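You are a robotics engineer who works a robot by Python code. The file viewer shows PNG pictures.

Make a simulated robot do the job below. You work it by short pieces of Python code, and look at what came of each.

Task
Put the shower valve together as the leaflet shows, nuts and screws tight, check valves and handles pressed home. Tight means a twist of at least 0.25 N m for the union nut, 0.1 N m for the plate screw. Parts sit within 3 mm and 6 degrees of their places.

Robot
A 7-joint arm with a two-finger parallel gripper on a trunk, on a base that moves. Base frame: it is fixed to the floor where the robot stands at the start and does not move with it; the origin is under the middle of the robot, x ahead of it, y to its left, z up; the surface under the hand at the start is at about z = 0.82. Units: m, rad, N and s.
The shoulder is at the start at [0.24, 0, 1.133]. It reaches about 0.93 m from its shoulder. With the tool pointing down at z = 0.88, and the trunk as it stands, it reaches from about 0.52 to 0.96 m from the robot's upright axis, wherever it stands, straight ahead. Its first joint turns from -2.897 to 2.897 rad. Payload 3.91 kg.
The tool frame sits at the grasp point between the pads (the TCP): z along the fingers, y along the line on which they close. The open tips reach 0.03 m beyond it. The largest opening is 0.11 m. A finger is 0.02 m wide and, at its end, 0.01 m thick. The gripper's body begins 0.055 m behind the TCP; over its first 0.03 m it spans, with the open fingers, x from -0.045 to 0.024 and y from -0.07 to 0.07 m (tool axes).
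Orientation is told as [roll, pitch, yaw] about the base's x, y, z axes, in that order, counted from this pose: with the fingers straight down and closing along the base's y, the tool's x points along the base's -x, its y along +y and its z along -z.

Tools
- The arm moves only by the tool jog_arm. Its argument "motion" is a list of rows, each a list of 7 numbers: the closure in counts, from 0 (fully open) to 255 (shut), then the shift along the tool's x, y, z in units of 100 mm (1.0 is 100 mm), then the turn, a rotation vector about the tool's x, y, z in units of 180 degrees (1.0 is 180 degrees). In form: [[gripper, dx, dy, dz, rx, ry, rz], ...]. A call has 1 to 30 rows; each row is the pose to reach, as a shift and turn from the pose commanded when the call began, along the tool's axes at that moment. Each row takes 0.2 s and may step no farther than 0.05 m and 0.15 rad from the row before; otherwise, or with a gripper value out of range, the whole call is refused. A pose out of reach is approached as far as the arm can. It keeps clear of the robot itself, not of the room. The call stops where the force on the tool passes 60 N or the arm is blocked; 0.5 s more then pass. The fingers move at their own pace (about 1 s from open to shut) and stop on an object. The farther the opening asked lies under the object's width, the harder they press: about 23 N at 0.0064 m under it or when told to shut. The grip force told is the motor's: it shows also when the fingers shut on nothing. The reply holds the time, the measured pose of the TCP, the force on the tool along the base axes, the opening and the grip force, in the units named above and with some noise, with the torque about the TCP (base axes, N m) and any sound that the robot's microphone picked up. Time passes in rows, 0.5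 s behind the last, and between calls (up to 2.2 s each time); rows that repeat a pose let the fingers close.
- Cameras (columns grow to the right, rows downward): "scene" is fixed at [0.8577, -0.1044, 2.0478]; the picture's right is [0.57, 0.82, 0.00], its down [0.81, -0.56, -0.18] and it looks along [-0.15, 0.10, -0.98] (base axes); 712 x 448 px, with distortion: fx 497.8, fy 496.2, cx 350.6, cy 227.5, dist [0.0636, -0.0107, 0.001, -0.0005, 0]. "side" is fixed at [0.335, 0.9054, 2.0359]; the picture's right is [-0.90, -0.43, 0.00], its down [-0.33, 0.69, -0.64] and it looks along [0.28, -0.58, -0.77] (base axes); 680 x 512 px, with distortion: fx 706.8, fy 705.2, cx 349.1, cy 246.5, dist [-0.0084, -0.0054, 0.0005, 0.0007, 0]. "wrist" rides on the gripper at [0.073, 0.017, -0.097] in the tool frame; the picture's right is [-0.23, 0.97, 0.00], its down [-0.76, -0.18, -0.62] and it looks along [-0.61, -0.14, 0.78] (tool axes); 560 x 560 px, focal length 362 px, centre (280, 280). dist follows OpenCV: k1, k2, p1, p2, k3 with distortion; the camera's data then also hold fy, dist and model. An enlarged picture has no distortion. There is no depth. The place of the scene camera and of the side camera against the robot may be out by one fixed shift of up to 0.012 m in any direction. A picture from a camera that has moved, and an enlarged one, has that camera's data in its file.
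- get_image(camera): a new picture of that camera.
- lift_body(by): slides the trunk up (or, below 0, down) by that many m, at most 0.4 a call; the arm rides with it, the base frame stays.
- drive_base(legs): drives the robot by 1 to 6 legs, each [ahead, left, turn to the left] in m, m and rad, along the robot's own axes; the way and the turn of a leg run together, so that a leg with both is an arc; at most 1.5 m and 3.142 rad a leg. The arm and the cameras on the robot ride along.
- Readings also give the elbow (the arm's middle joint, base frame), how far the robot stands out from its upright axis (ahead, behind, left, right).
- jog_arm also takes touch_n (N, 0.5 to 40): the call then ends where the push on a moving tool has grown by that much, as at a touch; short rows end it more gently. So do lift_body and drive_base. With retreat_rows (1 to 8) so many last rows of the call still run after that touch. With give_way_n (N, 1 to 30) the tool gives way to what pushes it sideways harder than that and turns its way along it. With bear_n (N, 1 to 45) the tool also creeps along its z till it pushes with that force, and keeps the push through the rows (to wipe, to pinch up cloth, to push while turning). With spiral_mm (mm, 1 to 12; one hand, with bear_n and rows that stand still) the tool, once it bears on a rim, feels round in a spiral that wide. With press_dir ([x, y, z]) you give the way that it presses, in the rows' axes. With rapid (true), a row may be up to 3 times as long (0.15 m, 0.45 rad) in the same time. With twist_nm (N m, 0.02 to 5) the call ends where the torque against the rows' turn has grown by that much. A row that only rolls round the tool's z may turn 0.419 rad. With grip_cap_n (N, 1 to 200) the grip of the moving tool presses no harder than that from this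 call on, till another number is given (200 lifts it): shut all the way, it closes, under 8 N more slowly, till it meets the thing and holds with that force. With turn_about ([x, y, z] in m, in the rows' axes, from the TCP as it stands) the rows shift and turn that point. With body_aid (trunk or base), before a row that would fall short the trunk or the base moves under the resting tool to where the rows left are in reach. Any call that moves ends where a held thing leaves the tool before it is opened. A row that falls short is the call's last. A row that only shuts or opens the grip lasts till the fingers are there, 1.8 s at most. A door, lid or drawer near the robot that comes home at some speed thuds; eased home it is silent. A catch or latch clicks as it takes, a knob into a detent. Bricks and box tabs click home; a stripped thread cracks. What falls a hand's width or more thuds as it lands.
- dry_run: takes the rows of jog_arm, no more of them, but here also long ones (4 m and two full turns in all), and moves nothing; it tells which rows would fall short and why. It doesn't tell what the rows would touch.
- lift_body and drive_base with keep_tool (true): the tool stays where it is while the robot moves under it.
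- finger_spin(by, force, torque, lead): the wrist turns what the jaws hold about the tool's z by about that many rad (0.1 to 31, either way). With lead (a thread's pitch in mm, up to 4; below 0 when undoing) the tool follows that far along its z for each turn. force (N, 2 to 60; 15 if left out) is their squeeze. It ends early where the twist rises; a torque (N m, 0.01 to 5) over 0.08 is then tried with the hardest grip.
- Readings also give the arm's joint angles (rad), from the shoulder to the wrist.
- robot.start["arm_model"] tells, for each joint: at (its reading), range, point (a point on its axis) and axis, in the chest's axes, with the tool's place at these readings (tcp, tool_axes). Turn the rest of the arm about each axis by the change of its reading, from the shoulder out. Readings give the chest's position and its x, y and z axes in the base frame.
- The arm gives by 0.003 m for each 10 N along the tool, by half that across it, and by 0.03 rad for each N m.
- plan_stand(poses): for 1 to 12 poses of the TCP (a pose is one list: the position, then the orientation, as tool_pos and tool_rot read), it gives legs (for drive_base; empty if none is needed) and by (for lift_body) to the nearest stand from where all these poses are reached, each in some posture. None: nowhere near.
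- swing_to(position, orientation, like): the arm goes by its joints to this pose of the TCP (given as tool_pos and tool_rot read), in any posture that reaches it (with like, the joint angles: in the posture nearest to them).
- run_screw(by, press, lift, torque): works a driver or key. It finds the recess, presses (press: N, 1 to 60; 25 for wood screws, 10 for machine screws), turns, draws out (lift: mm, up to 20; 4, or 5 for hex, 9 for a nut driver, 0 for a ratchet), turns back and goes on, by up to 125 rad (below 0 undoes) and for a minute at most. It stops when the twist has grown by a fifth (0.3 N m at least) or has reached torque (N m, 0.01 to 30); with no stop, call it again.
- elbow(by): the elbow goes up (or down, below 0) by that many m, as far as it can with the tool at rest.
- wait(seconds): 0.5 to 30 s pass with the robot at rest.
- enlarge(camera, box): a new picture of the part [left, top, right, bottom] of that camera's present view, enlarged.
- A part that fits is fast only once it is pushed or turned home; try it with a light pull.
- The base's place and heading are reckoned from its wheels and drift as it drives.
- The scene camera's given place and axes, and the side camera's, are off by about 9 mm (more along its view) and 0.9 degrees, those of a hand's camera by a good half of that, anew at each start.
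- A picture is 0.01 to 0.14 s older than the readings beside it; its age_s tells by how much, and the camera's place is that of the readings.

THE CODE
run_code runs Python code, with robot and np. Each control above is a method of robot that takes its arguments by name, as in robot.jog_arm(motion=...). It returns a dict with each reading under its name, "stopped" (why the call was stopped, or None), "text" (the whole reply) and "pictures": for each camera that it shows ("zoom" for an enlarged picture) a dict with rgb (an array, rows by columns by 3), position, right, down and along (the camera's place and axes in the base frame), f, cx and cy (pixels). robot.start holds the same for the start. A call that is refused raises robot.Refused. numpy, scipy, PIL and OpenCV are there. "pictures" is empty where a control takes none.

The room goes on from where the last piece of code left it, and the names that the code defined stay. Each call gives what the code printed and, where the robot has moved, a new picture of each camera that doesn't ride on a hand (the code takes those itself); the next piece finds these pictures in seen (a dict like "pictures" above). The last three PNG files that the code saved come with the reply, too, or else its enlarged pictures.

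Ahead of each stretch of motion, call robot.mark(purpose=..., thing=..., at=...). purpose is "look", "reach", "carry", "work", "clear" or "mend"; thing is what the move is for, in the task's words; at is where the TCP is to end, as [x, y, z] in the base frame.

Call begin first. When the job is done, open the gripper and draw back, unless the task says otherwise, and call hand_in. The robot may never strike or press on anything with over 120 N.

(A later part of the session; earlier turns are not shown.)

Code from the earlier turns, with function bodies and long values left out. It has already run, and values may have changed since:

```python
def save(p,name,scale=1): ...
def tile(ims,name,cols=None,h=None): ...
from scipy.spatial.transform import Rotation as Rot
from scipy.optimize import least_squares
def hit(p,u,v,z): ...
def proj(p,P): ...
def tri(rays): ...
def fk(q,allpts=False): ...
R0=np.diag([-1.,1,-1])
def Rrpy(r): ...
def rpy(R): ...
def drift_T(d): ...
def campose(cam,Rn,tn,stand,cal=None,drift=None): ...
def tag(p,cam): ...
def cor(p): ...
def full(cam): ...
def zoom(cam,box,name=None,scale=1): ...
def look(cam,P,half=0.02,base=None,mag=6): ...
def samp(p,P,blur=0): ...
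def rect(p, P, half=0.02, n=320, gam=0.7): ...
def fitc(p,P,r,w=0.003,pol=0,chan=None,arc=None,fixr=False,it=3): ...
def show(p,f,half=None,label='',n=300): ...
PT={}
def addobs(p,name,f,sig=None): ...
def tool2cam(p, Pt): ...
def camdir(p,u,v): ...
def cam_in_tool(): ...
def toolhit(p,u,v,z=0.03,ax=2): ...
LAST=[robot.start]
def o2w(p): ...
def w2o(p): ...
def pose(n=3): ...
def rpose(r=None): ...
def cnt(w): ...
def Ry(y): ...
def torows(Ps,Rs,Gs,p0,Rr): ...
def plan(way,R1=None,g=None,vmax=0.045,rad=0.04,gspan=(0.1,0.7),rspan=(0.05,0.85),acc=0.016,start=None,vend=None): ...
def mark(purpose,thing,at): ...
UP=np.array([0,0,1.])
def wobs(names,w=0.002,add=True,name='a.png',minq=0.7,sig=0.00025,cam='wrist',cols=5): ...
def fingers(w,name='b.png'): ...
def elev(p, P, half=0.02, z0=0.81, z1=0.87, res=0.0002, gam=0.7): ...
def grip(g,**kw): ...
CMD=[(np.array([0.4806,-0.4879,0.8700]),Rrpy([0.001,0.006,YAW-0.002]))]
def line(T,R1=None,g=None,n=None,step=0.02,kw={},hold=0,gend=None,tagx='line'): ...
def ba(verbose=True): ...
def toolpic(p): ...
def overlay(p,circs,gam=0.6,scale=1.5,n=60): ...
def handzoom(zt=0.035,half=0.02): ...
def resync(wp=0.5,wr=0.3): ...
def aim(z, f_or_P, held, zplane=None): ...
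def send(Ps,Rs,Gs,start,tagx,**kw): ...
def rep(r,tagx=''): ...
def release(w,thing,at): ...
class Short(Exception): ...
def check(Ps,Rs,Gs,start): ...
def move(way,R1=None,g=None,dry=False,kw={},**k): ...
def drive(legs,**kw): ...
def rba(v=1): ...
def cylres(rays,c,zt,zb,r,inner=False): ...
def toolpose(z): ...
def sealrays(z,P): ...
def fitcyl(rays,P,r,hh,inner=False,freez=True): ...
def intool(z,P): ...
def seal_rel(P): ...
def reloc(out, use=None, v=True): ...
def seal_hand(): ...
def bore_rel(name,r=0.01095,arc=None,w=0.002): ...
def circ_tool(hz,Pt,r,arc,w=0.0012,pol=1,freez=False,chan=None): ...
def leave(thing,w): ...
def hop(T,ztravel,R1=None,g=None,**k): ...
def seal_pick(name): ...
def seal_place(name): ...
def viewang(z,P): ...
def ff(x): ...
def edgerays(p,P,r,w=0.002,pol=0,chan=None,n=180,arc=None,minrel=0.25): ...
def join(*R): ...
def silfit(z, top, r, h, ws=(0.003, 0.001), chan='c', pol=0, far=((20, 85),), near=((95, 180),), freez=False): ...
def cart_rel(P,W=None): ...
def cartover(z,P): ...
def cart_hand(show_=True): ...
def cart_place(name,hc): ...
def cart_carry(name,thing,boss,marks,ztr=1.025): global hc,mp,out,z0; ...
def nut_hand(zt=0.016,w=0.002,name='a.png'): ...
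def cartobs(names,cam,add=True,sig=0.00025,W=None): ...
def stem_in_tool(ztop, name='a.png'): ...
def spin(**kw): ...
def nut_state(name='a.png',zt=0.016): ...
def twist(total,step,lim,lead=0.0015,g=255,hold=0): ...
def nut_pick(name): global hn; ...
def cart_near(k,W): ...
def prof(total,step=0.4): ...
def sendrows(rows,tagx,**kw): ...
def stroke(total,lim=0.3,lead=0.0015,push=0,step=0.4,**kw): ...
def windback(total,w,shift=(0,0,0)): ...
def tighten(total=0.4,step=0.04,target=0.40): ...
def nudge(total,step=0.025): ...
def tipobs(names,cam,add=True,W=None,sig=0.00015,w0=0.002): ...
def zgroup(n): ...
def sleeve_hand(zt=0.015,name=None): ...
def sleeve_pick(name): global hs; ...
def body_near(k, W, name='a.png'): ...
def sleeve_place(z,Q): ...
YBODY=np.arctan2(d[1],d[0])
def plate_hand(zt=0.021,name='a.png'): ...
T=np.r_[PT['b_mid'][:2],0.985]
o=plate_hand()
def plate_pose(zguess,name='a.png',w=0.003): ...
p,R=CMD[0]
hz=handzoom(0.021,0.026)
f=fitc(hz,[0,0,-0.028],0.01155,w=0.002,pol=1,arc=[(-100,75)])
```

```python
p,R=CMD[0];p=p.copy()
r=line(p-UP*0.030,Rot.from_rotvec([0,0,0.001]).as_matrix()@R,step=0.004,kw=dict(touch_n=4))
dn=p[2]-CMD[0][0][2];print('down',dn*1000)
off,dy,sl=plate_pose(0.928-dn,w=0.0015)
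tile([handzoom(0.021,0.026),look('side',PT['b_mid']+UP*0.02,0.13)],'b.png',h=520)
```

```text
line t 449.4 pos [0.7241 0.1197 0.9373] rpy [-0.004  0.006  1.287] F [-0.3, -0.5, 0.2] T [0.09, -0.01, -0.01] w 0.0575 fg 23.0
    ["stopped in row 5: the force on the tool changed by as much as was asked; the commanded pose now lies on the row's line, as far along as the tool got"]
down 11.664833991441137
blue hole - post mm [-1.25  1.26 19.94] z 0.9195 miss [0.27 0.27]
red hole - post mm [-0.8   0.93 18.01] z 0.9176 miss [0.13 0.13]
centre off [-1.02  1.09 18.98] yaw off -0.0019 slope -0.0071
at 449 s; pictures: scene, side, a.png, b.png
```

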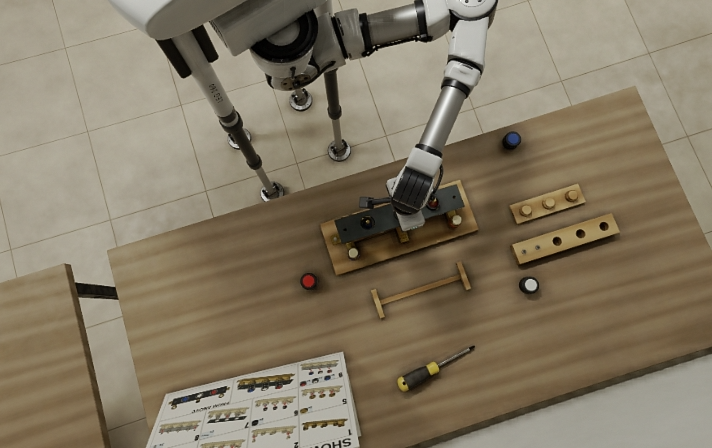

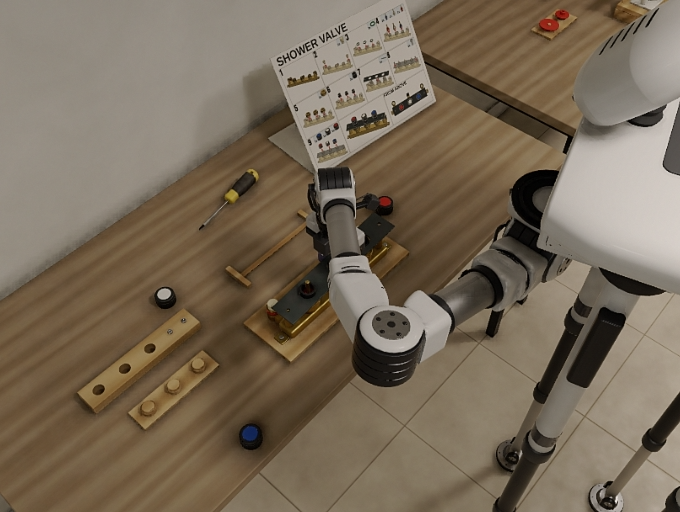

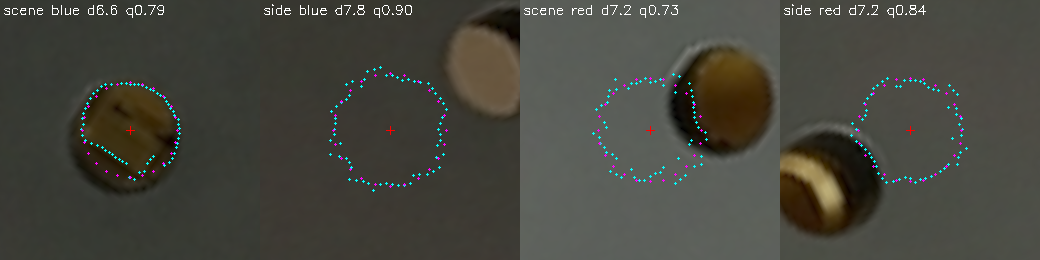

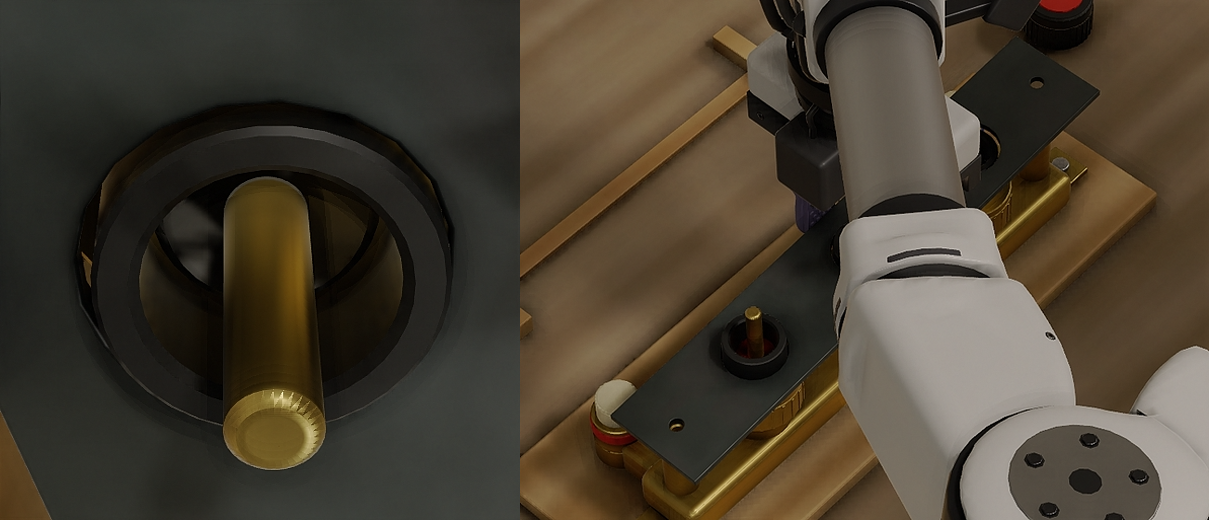

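```python
Pb=np.r_[PT['b_blue'][:2],0.922]
zc=look('scene',Pb,0.02);zs=look('side',Pb,0.02);W=full('wrist');zw=zoom('wrist',[150,0,300,150])
tile([rect(zc,Pb,0.026,520,0.45),rect(zs,Pb,0.026,520,0.45),rect(zw,Pb,0.026,520,0.45)],'a.png')
Pr=np.r_[PT['b_red'][:2],0.921]
tile([rect(look('scene',Pr,0.02),Pr,0.026,520,0.45),rect(look('side',Pr,0.02),Pr,0.026,520,0.45)],'b.png')
def hole3(P,name=None,w=0.002):
    rays=[];ims=[]
    for cam in ('scene','side'):
        z=look(cam,P,0.012);f=fitc(z,P,0.0036,w=w,pol=0,fixr=True);ims.append(show(z,f,0.009,cam,260));d=f['P']-z['position'];rays.append((z['position'],d/np.linalg.norm(d)))
    X,e=tri(rays);return X,e,ims
Xb,e,i1=hole3(np.r_[PT['post_blue'][:2],0.929]);print((Xb-PT['post_blue'])*1000,e)
Xr,e,i2=hole3(np.r_[PT['post_red'][:2],0.905]);print((Xr-PT['post_red'])*1000,e);tile(i1+i2,'c.png')
```

```text
[-0.2003  0.9709 29.9364] [np.float64(0.00011302754137800308), np.float64(0.00011302754137791896)]
[ 0.1203 -0.2784  5.7657] [np.float64(2.7143473519941032e-05), np.float64(2.714347351993208e-05)]
at 449 s; pictures: a.png, b.png, c.png
```

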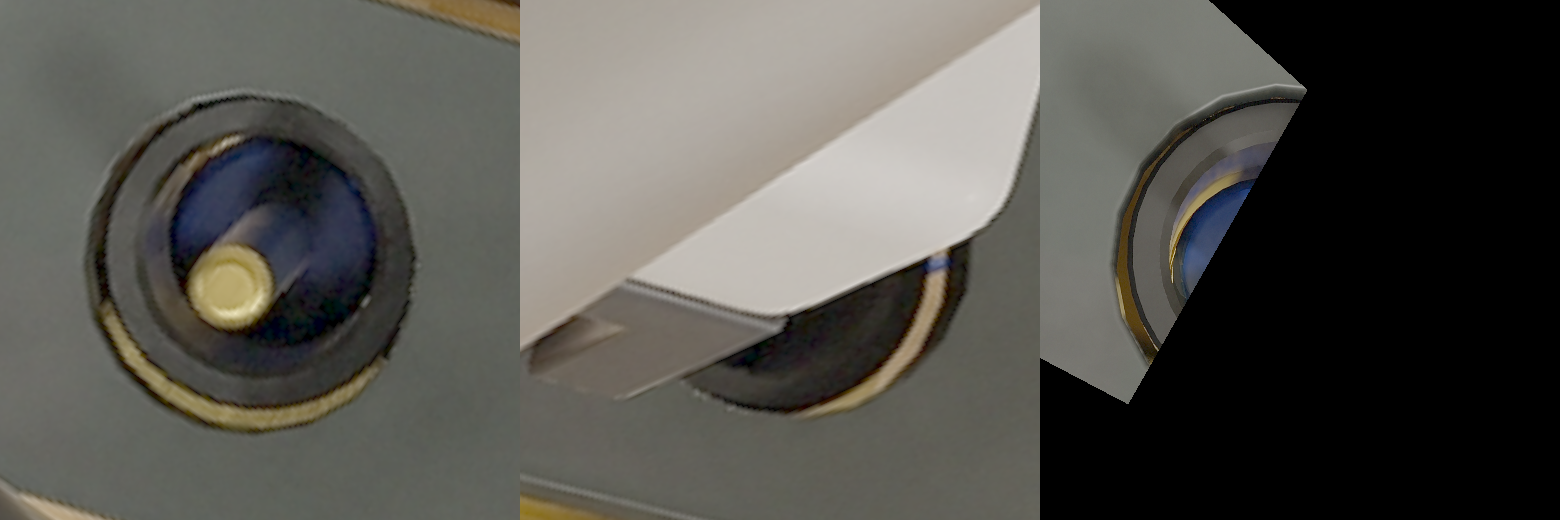

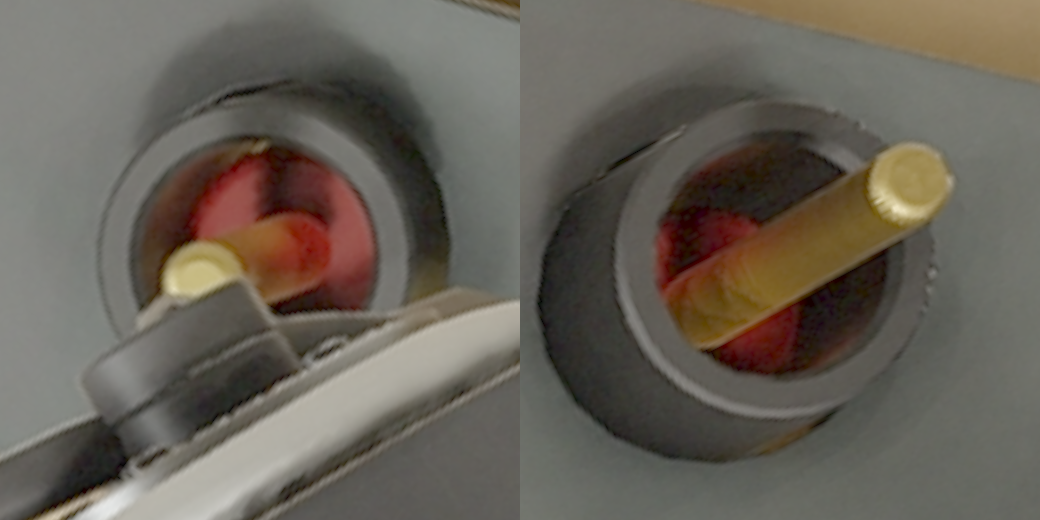

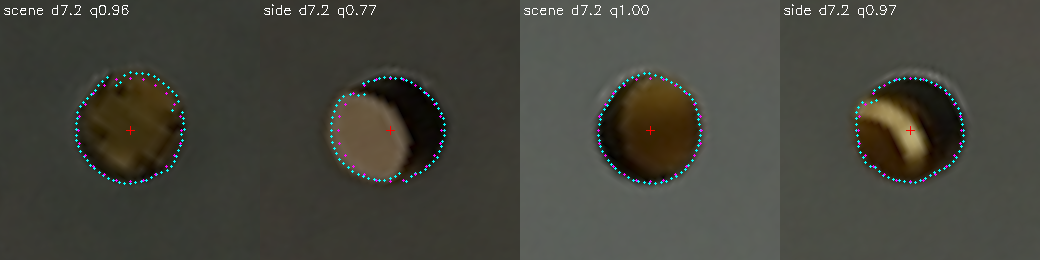

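```python
Vv=np.array([np.cos(YBODY),np.sin(YBODY),0]);Uu=np.array([np.sin(YBODY),-np.cos(YBODY),0])
mark('mend','plate',np.r_[PT['b_mid'][:2],0.9245])
p,R=CMD[0];p=p.copy();R2=Rot.from_rotvec([0,0,0.008]).as_matrix()@R;p2=p-0.0008*Vv+0.0001*Uu
line(p2,R2,n=1,hold=1)
zc=look('scene',Pb,0.02);a=rect(zc,Pb,0.026,520,0.45);a2=rect(zoom('wrist',[150,0,300,150]),Pb,0.026,520,0.45)
tile([a,a2],'a.png')
```

```text
line t 450.2 pos [0.7231 0.119  0.9381] rpy [-0.003  0.005  1.296] F [0.1, -0.3, -2.1] T [0.02, 0.01, 0.0] w 0.0575 fg 23.0
at 450 s; pictures: scene, side, a.png
```

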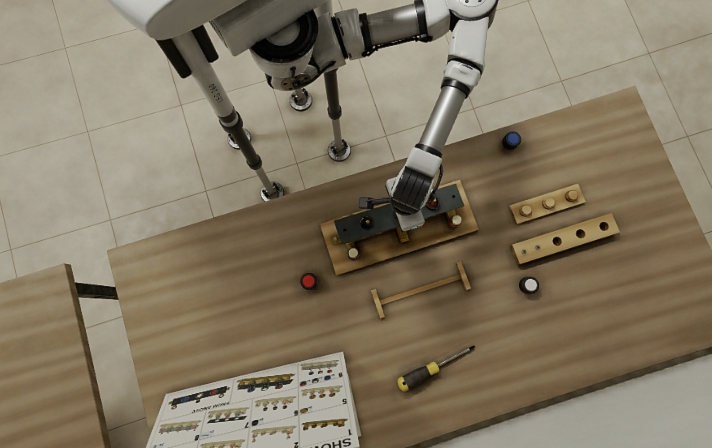

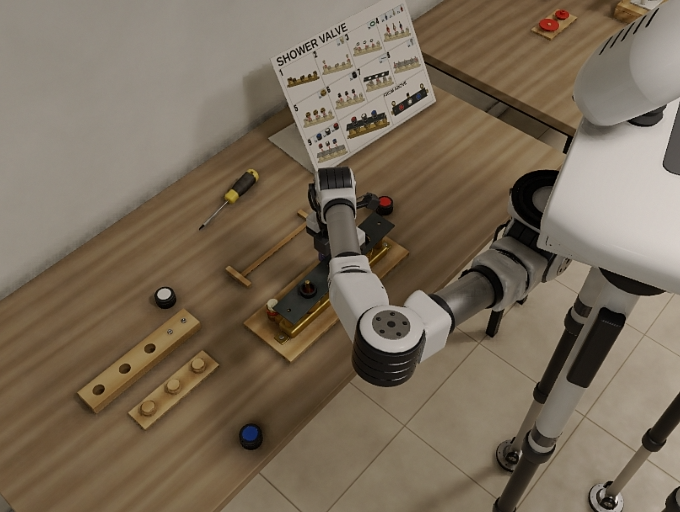

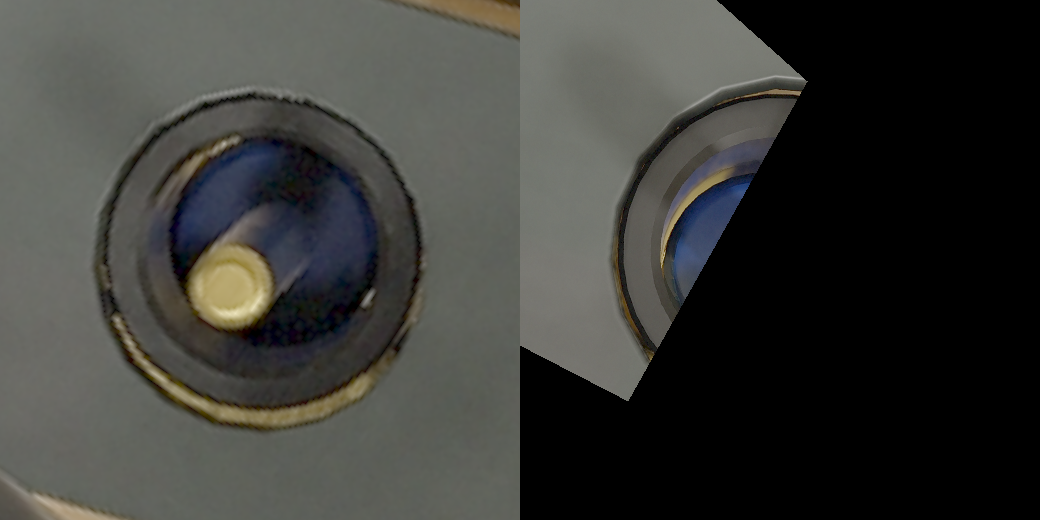

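```python
p,R=CMD[0];p=p.copy()
r=line(p-UP*0.018,step=0.003,kw=dict(touch_n=6))
dn=p[2]-CMD[0][0][2];print('down',dn*1000)
Xb,e,i1=hole3(np.r_[PT['post_blue'][:2],max(0.9045,0.929-2*dn)],w=0.003);print((Xb-PT['post_blue'])*1000,e)
Xr,e,i2=hole3(np.r_[PT['post_red'][:2],0.9045]);print((Xr-PT['post_red'])*1000,e);tile(i1+i2,'c.png')
tile([handzoom(0.021,0.026),look('side',PT['b_mid']+UP*0.02,0.13)],'b.png',h=520)
```

```text
line t 452.2 pos [0.7237 0.1191 0.924 ] rpy [-0.003  0.     1.296] F [-0.5, -0.2, 1.2] T [0.08, -0.01, -0.05] w 0.0575 fg 22.2
    ["stopped in row 7: the force on the tool changed by as much as was asked; the commanded pose now lies on the row's line, as far along as the tool got"]
down 13.30000000000009
[ 0.2175 -0.3652  5.0421] [np.float64(4.339834211361565e-05), np.float64(4.339834211388852e-05)]
[-1.2592  0.1182  4.9274] [np.float64(5.49406646223653e-05), np.float64(5.494066462227678e-05)]
at 452 s; pictures: scene, side, c.png, b.png
```

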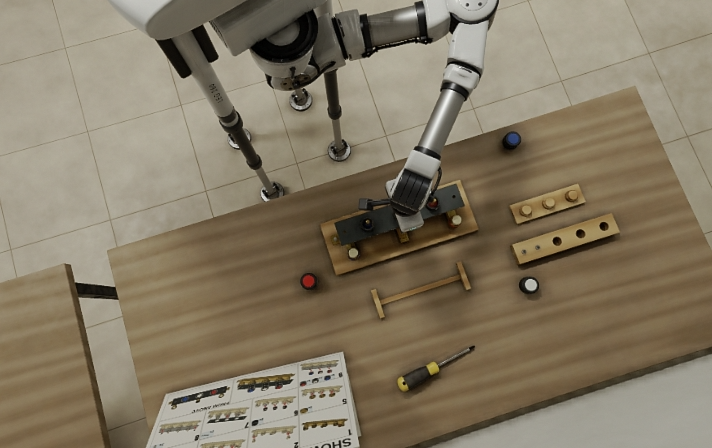

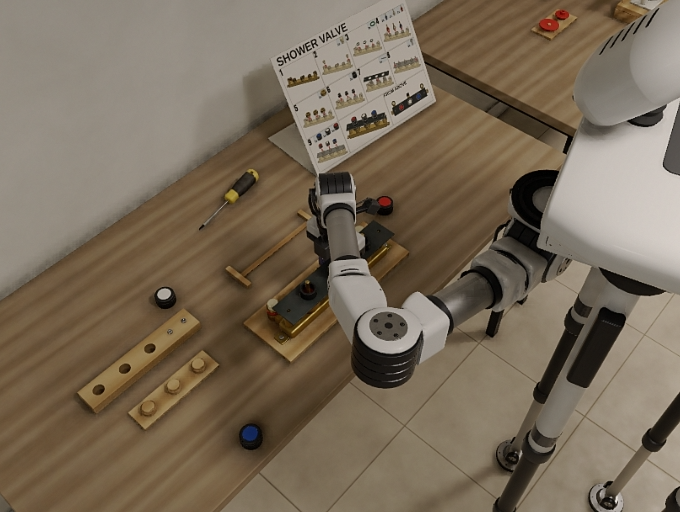

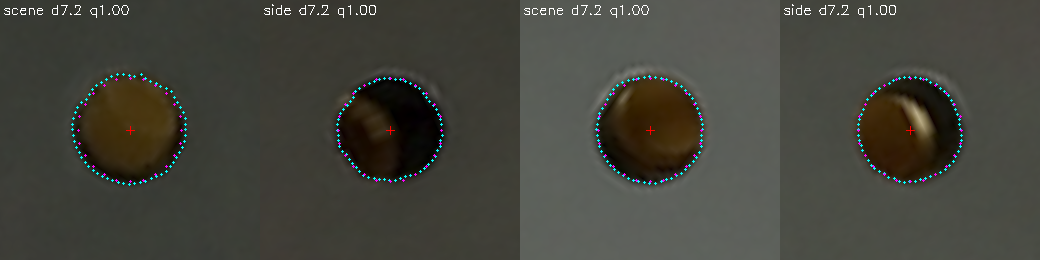

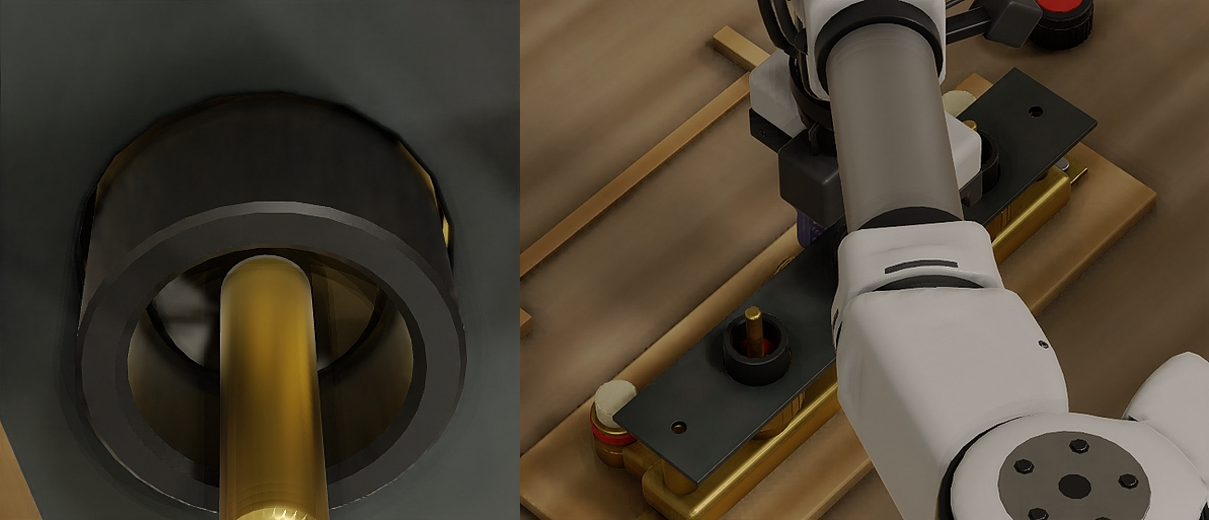

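```python
def plate_err():
    Xb,e,i1=hole3(np.r_[PT['post_blue'][:2],0.9045]);Xr,e,i2=hole3(np.r_[PT['post_red'][:2],0.9045]);tile(i1+i2,'c.png')
    b=(Xb-PT['post_blue']);r_=(Xr-PT['post_red']);print('blue uv',np.round([b@Uu*1000,b@Vv*1000,b[2]*1000],2),'red uv',np.round([r_@Uu*1000,r_@Vv*1000,r_[2]*1000],2))
    return -0.5*np.r_[(b+r_)[:2],0],(r_@Uu-b@Uu)/0.27
sh,dy=plate_err();print(sh,dy)
mark('carry','plate',np.r_[PT['b_mid'][:2],0.9245])
p,R=CMD[0];line(p+sh+UP*0.0003,Rot.from_rotvec([0,0,dy]).as_matrix()@R,n=1,hold=1)
sh,dy=plate_err()
```

```text
blue uv [ 0.26 -0.19  5.17] red uv [-1.24 -0.23  4.93]
[ 0.0005  0.0001 -0.    ] -0.005585571640014867
line t 452.7 pos [0.7238 0.1191 0.924 ] rpy [-0.003  0.002  1.296] F [0.9, 0.0, 0.2] T [0.13, -0.08, -0.03] w 0.0575 fg 23.3
blue uv [ 0.25 -0.18  5.15] red uv [-1.24 -0.23  4.91]
at 453 s; pictures: scene, side, c.png
```

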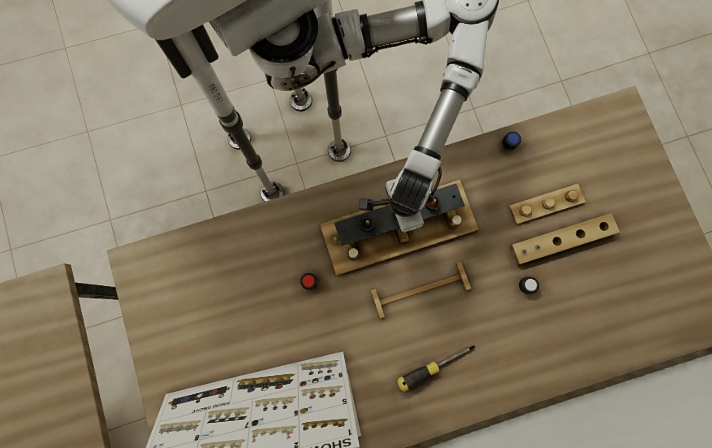

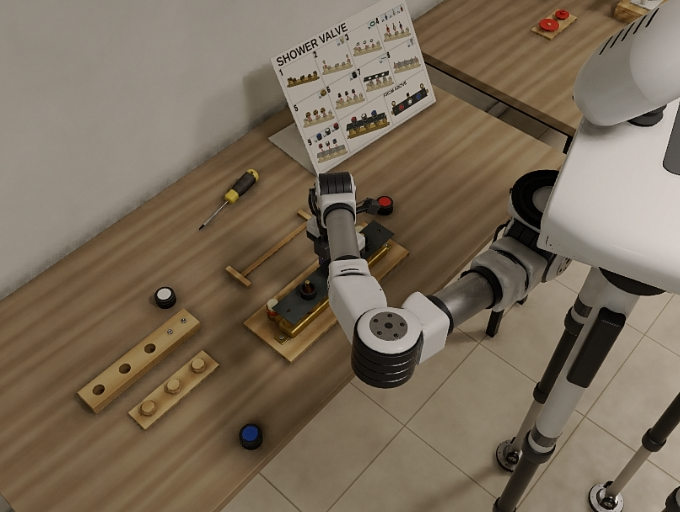

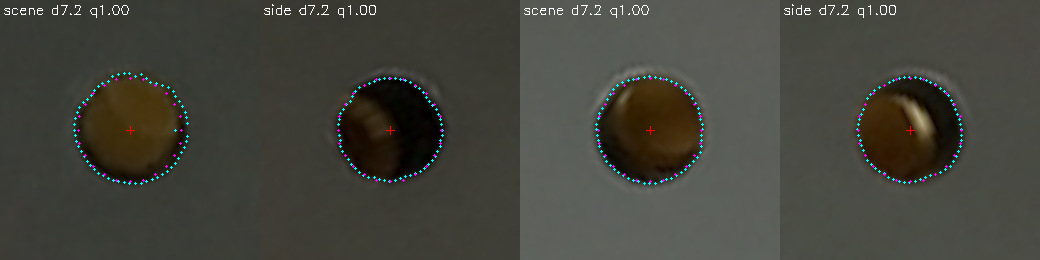

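```python
p,R=CMD[0];line(p+0.6*sh+UP*0.0008,Rot.from_rotvec([0,0,-0.004]).as_matrix()@R,n=1,hold=1)
sh,dy=plate_err()
```

```text
line t 453.3 pos [0.724  0.1189 0.9245] rpy [-0.002  0.002  1.288] F [0.7, 0.2, -1.5] T [0.01, -0.02, -0.03] w 0.0575 fg 23.1
blue uv [-0.25 -0.31  6.34] red uv [-0.34  0.27  2.55]
at 453 s; pictures: scene, side, c.png
```

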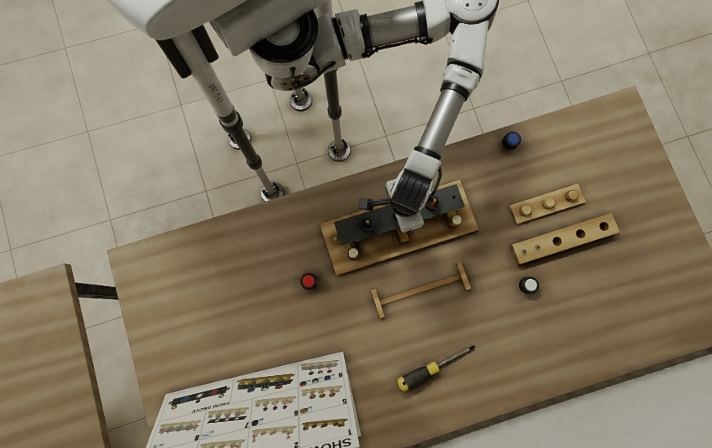

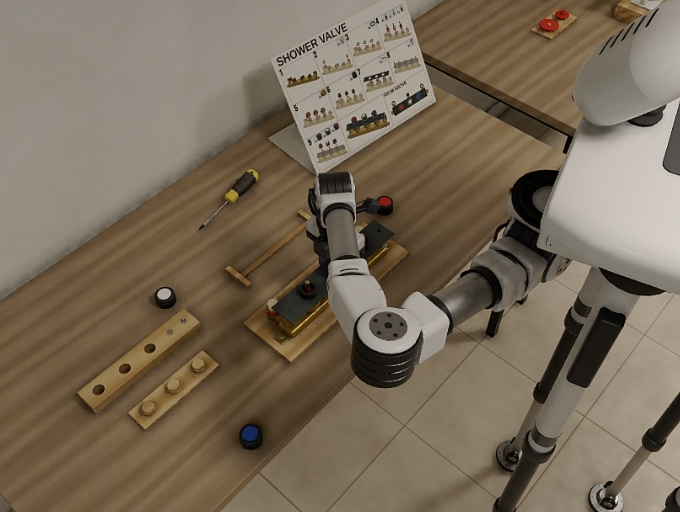

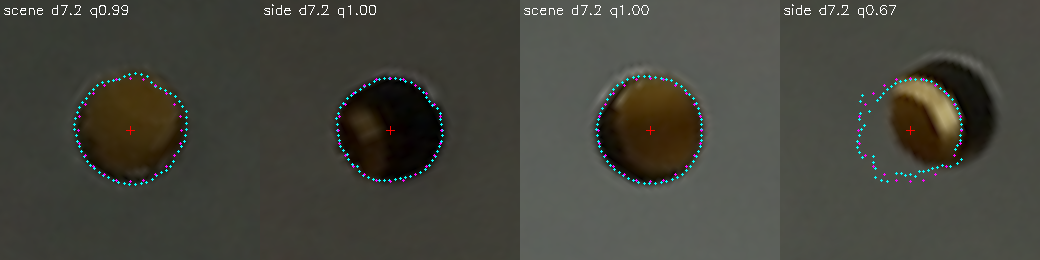

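```python
p,R=CMD[0];line(p-UP*0.0013+0.0001*(Uu+Vv),n=1,hold=1)
leave('plate',0.07)
sh,dy=plate_err()
```

```text
line t 453.8 pos [0.7246 0.118  0.9246] rpy [-0.002  0.002  1.288] F [-0.6, 0.3, 0.5] T [0.0, 0.06, -0.03] w 0.0575 fg 22.6
grip t 454.6 pos [0.7247 0.1179 0.9246] rpy [0.    0.002 1.288] F [0.6, 0.0, 0.0] T [-0.03, -0.01, -0.02] w 0.0695 fg 0.1
    ['mean force: [0.13, 0.19, 0.39]']
blue uv [ 0.02 -0.52  5.01] red uv [ 0.81 -0.52  4.87]
at 455 s; pictures: scene, side, c.png
```

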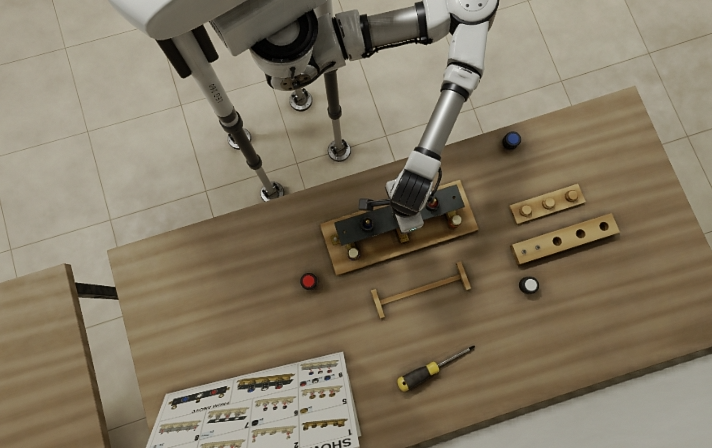

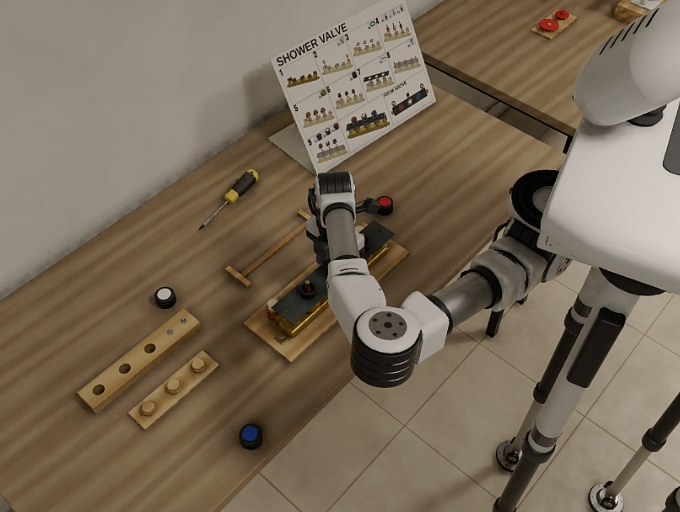

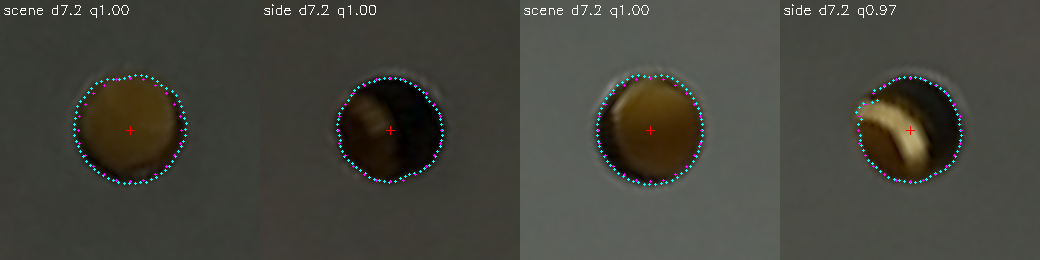

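```python
HB=np.r_[PT['post_blue'][:2],0.9046]-0.0005*Vv;HR=np.r_[PT['post_red'][:2],0.9046]+0.0008*Uu-0.0005*Vv
PT['scr1'][2]=PT['scr2'][2]=0.8452
mark('reach','plate screw',PT['scr1']+UP*0.026)
YS=YBODY
hop(PT['scr1']+UP*0.062,1.0,Ry(YS),cnt(0.024),rad=0.04,gspan=(0.3,1))
W=full('wrist');save(W,'b.png');z=look('wrist',PT['scr1'],0.012,W);z2=look('wrist',PT['scr2'],0.012,W);P=PT['scr1']
tile([overlay(z,[(P-UP*0.001,0.0055),(P-UP*0.0042,0.0055)],scale=1.2),overlay(z2,[(PT['scr2']-UP*0.001,0.0055),(PT['scr2']-UP*0.0042,0.0055)],scale=1.2)],'a.png')
sh,dy=plate_err()
```

```text
move t 458.0 pos [0.9612 0.3269 0.9074] rpy [0.    0.003 1.295] F [0.2, 0.2, 0.5] T [0.01, 0.0, 0.02] w 0.0244 fg 0.2
blue uv [ 0.02 -0.5   4.97] red uv [ 0.16 -0.51  3.36]
at 458 s; pictures: scene, side, b.png, a.png, c.png
```

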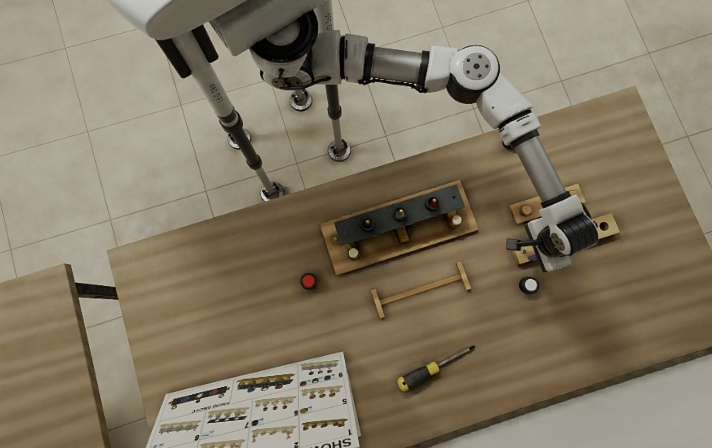

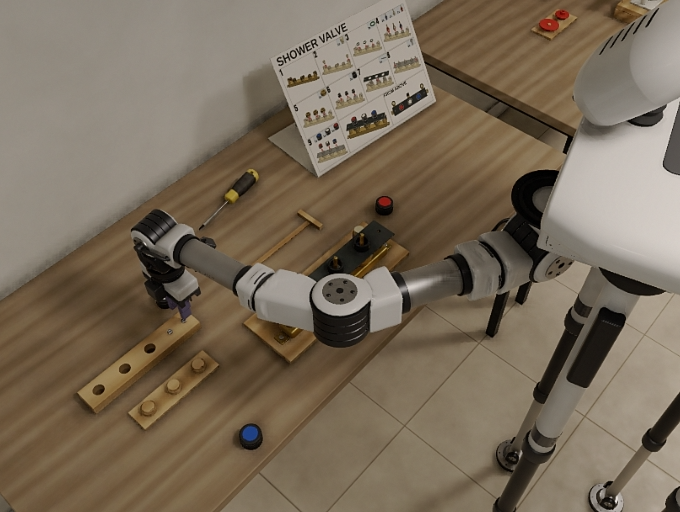

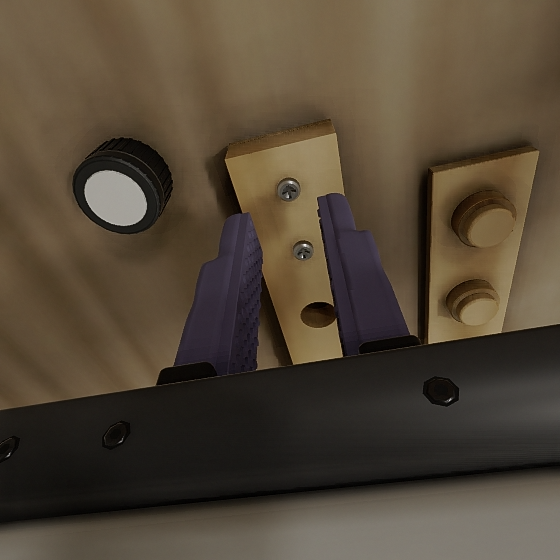

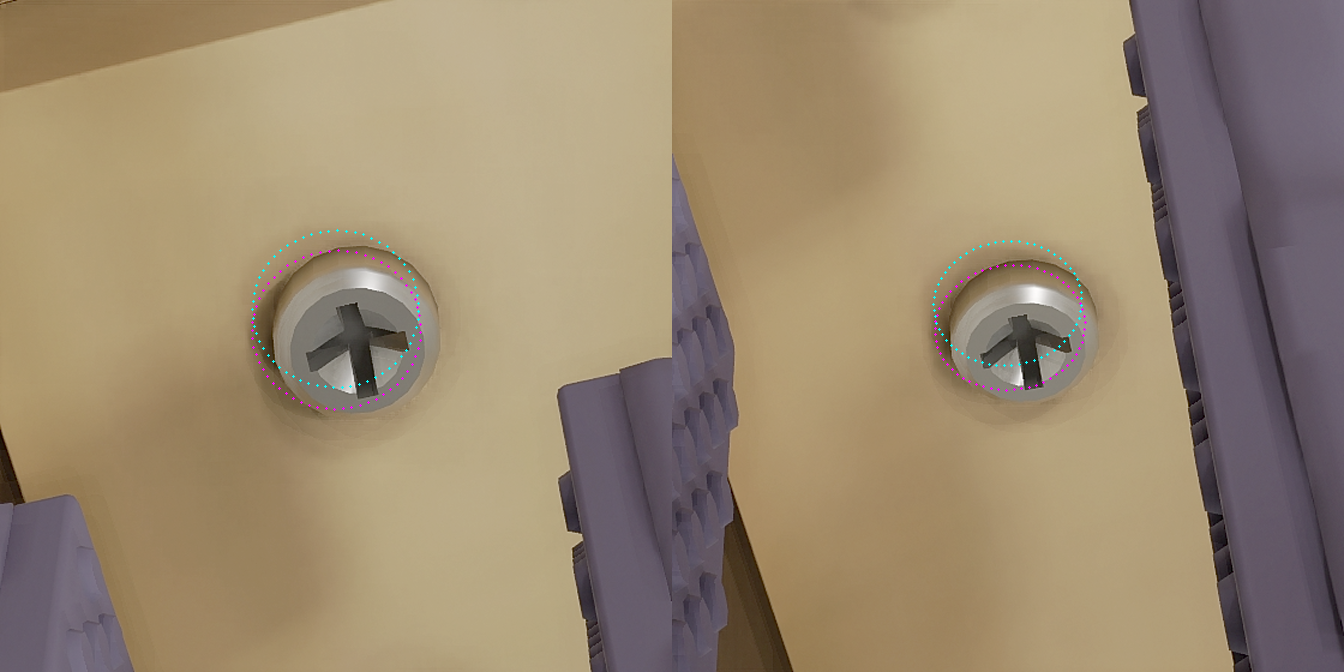

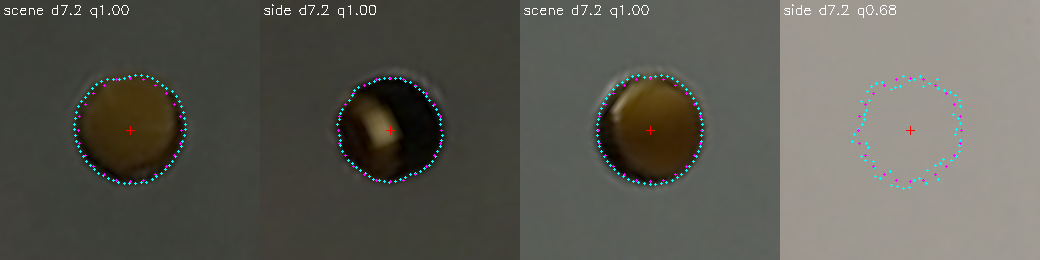

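```python
def head_fit(z,P,ws=(0.002,0.0007,0.0004),name='a.png'):
    # P: centre of the head's top face
    P=np.array(P,float)
    for w in ws:
        a=viewang(z,P)
        R1=edgerays(z,P-UP*0.0013,0.00545,w,0,'c',arc=[(a+45,a+95),(a-95,a-45)])
        R2=edgerays(z,P-UP*0.004,0.00545,w,0,None,arc=[(a+120,a+240)])
        def f(x): return np.r_[cylres(R1,x,P[2]-.0013,P[2]-.004,.00545),cylres(R2,x,P[2]-.0013,P[2]-.004,.00545)]
        s=least_squares(f,P[:2],loss='cauchy',f_scale=1e-4,x_scale=1e-3);P=np.r_[s.x,P[2]]
    if name: save(overlay(z,[(P,0.0042),(P-UP*0.0013,0.00545),(P-UP*0.004,0.00545)],scale=1.4,n=36),name)
    return P,np.median(abs(s.fun))
P,e=head_fit(z,PT['scr1']+[-0.0012,0.0011,0]);print((P-PT['scr1'])*1000,e*1000,intool(z,P)*1000)
P2,e=head_fit(z2,PT['scr2']+[-0.0012,0.0011,0],name=None);print((P2-PT['scr2'])*1000,e*1000)
d=aim(z,P,[0,0,0.026]);print(d)
T=CMD[0][0]+d
line(T+UP*0.003,step=0.011)
hz=handzoom(0.029,0.012);Pt,e=head_fit(hz,[0,0,-0.029],name='b.png');print(R0@Pt*1000,e*1000)
```

```text
[-0.6881  1.4069  0.    ] 0.03390530574417291 [-0.6981  0.8479 62.3155]
[-0.2972  1.7889  0.    ] 0.021689608593733218
[-0.0007  0.0009 -0.0363]
line t 459.2 pos [0.9595 0.3274 0.8746] rpy [0.    0.003 1.295] F [-0.3, -0.5, 0.5] T [0.0, 0.0, -0.02] w 0.0244 fg 0.1
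[-0.4452 -0.431  29.    ] 0.05643639303783447
at 459 s; pictures: scene, side, a.png, b.png
```

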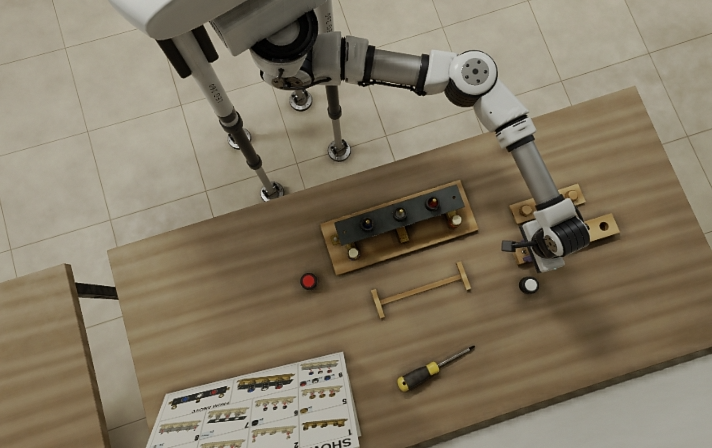

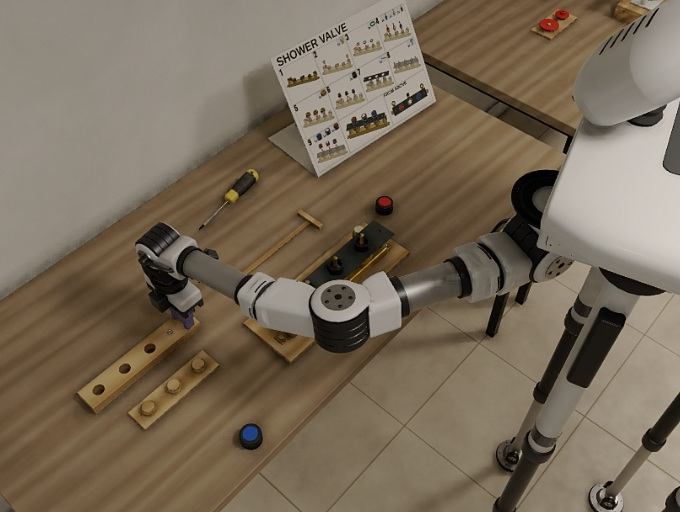

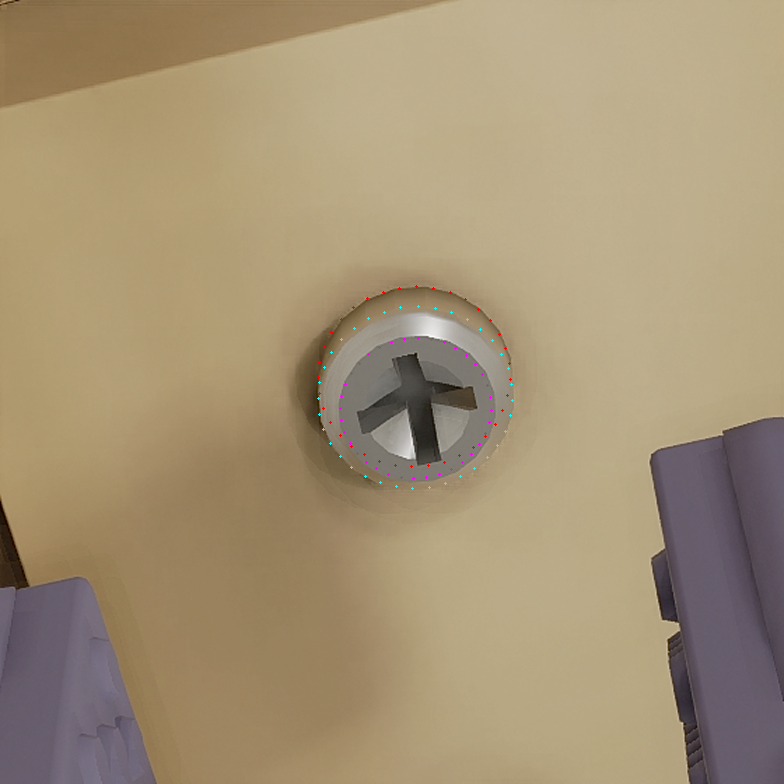

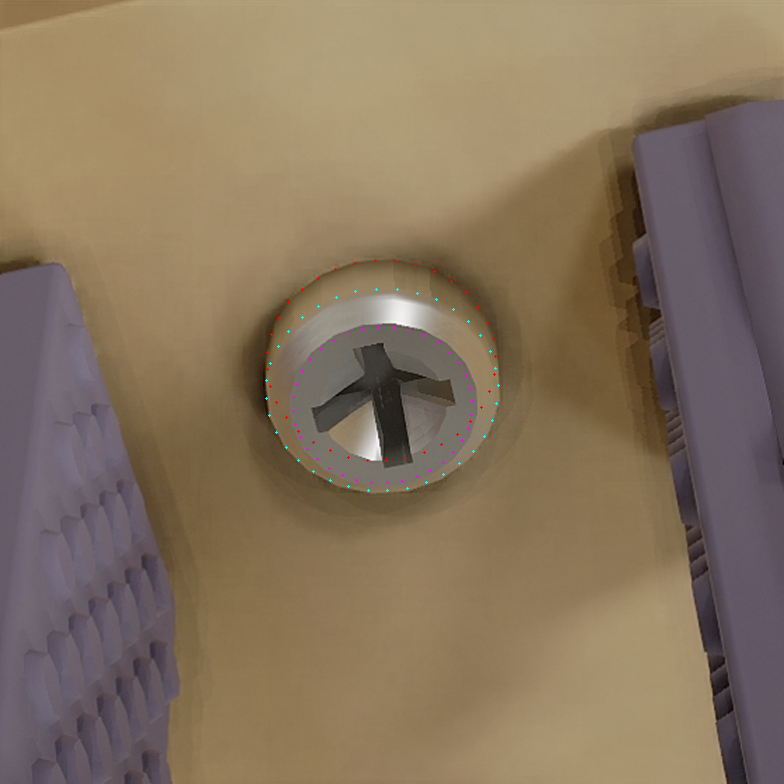

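```python
p,R=CMD[0];p=p.copy()
r=line(p+R@np.array([-0.0002,-0.0004,0])-UP*0.007,step=0.0015,kw=dict(touch_n=2))
hz=handzoom(0.026,0.012);Pt,e=head_fit(hz,[0,0,-0.0259],name='b.png');print(R0@Pt*1000,e*1000)
```

```text
line t 460.5 pos [0.9607 0.3274 0.8723] rpy [0.    0.003 1.295] F [0.3, 0.0, 0.8] T [0.0, 0.0, 0.0] w 0.0244 fg 0.0
    ["stopped in row 4: the force on the tool changed by as much as was asked; the commanded pose now lies on the row's line, as far along as the tool got"]
[ 0.3982 -0.186  25.9   ] 0.04079253093215718
at 460 s; pictures: scene, side, b.png
```

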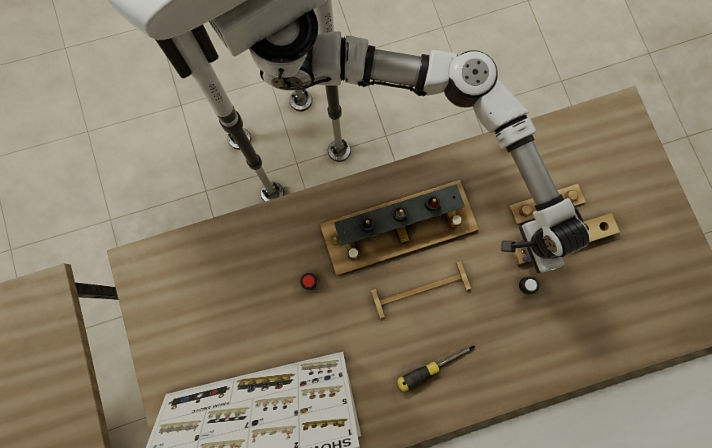

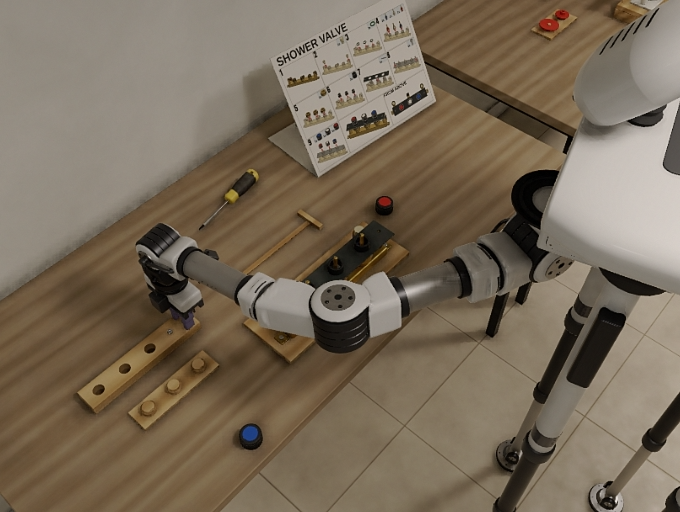

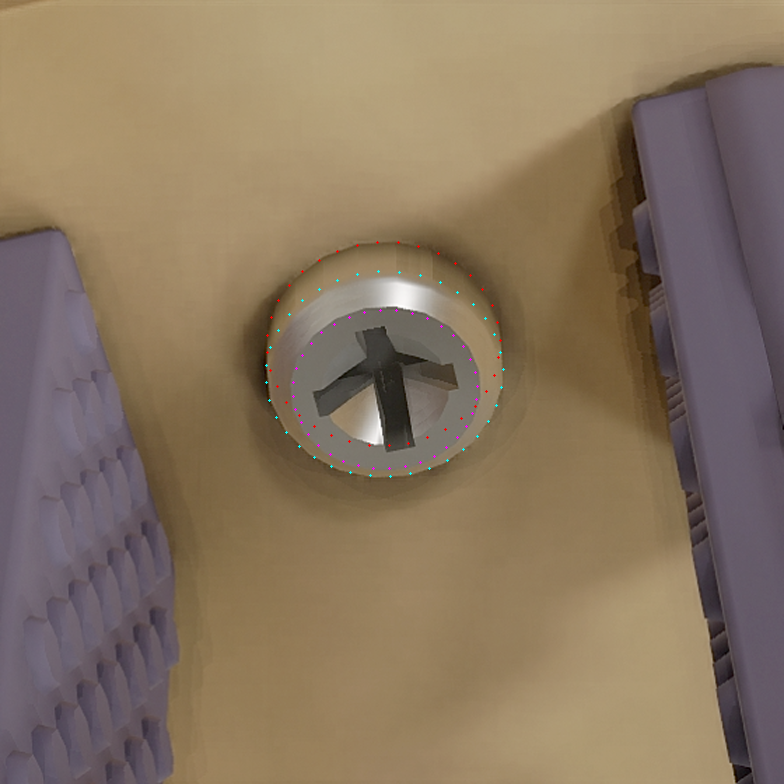

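```python
p,R=CMD[0];line(p+UP*0.0002,n=1,gend=255)
hz=handzoom(0.026,0.012);Pt,e=head_fit(hz,[0,0,-0.0262],name=None);print(R0@Pt*1000,e*1000)
if 0.008<LAST[0]['gripper_width']<0.012:
    mark('carry','plate screw',HB+UP*0.045)
    p=CMD[0][0];T=HB+UP*0.075
    move([np.r_[p[:2],1.01],np.r_[T[:2],1.01],T],Ry(YS),rad=0.04,acc=0.011)
    W=full('wrist');save(W,'a.png');hz=handzoom(0.04,0.016);Pt,e=head_fit(hz,Pt,name='b.png');print(R0@Pt*1000,e*1000)
    pm=rpose()[0];tile([elev(look('side',pm-UP*0.035,0.02),pm,half=0.02,z0=0.915,z1=0.975,res=0.0001)],'c.png')
```

```text
line t 461.3 pos [0.9607 0.3274 0.8724] rpy [0.    0.003 1.295] F [0.1, 0.5, 0.3] T [-0.01, -0.02, -0.01] w 0.0101 fg 22.7
[ 0.1577  0.1305 26.2   ] 0.06366734576210373
move t 465.3 pos [ 0.6861 -0.0124  0.98  ] rpy [0.    0.003 1.295] F [-0.2, 0.4, 0.3] T [0.0, -0.02, 0.02] w 0.0101 fg 22.6
[ 0.2892  0.1584 26.2   ] 0.04601795956594773
at 465 s; pictures: scene, side, a.png, b.png, c.png
```

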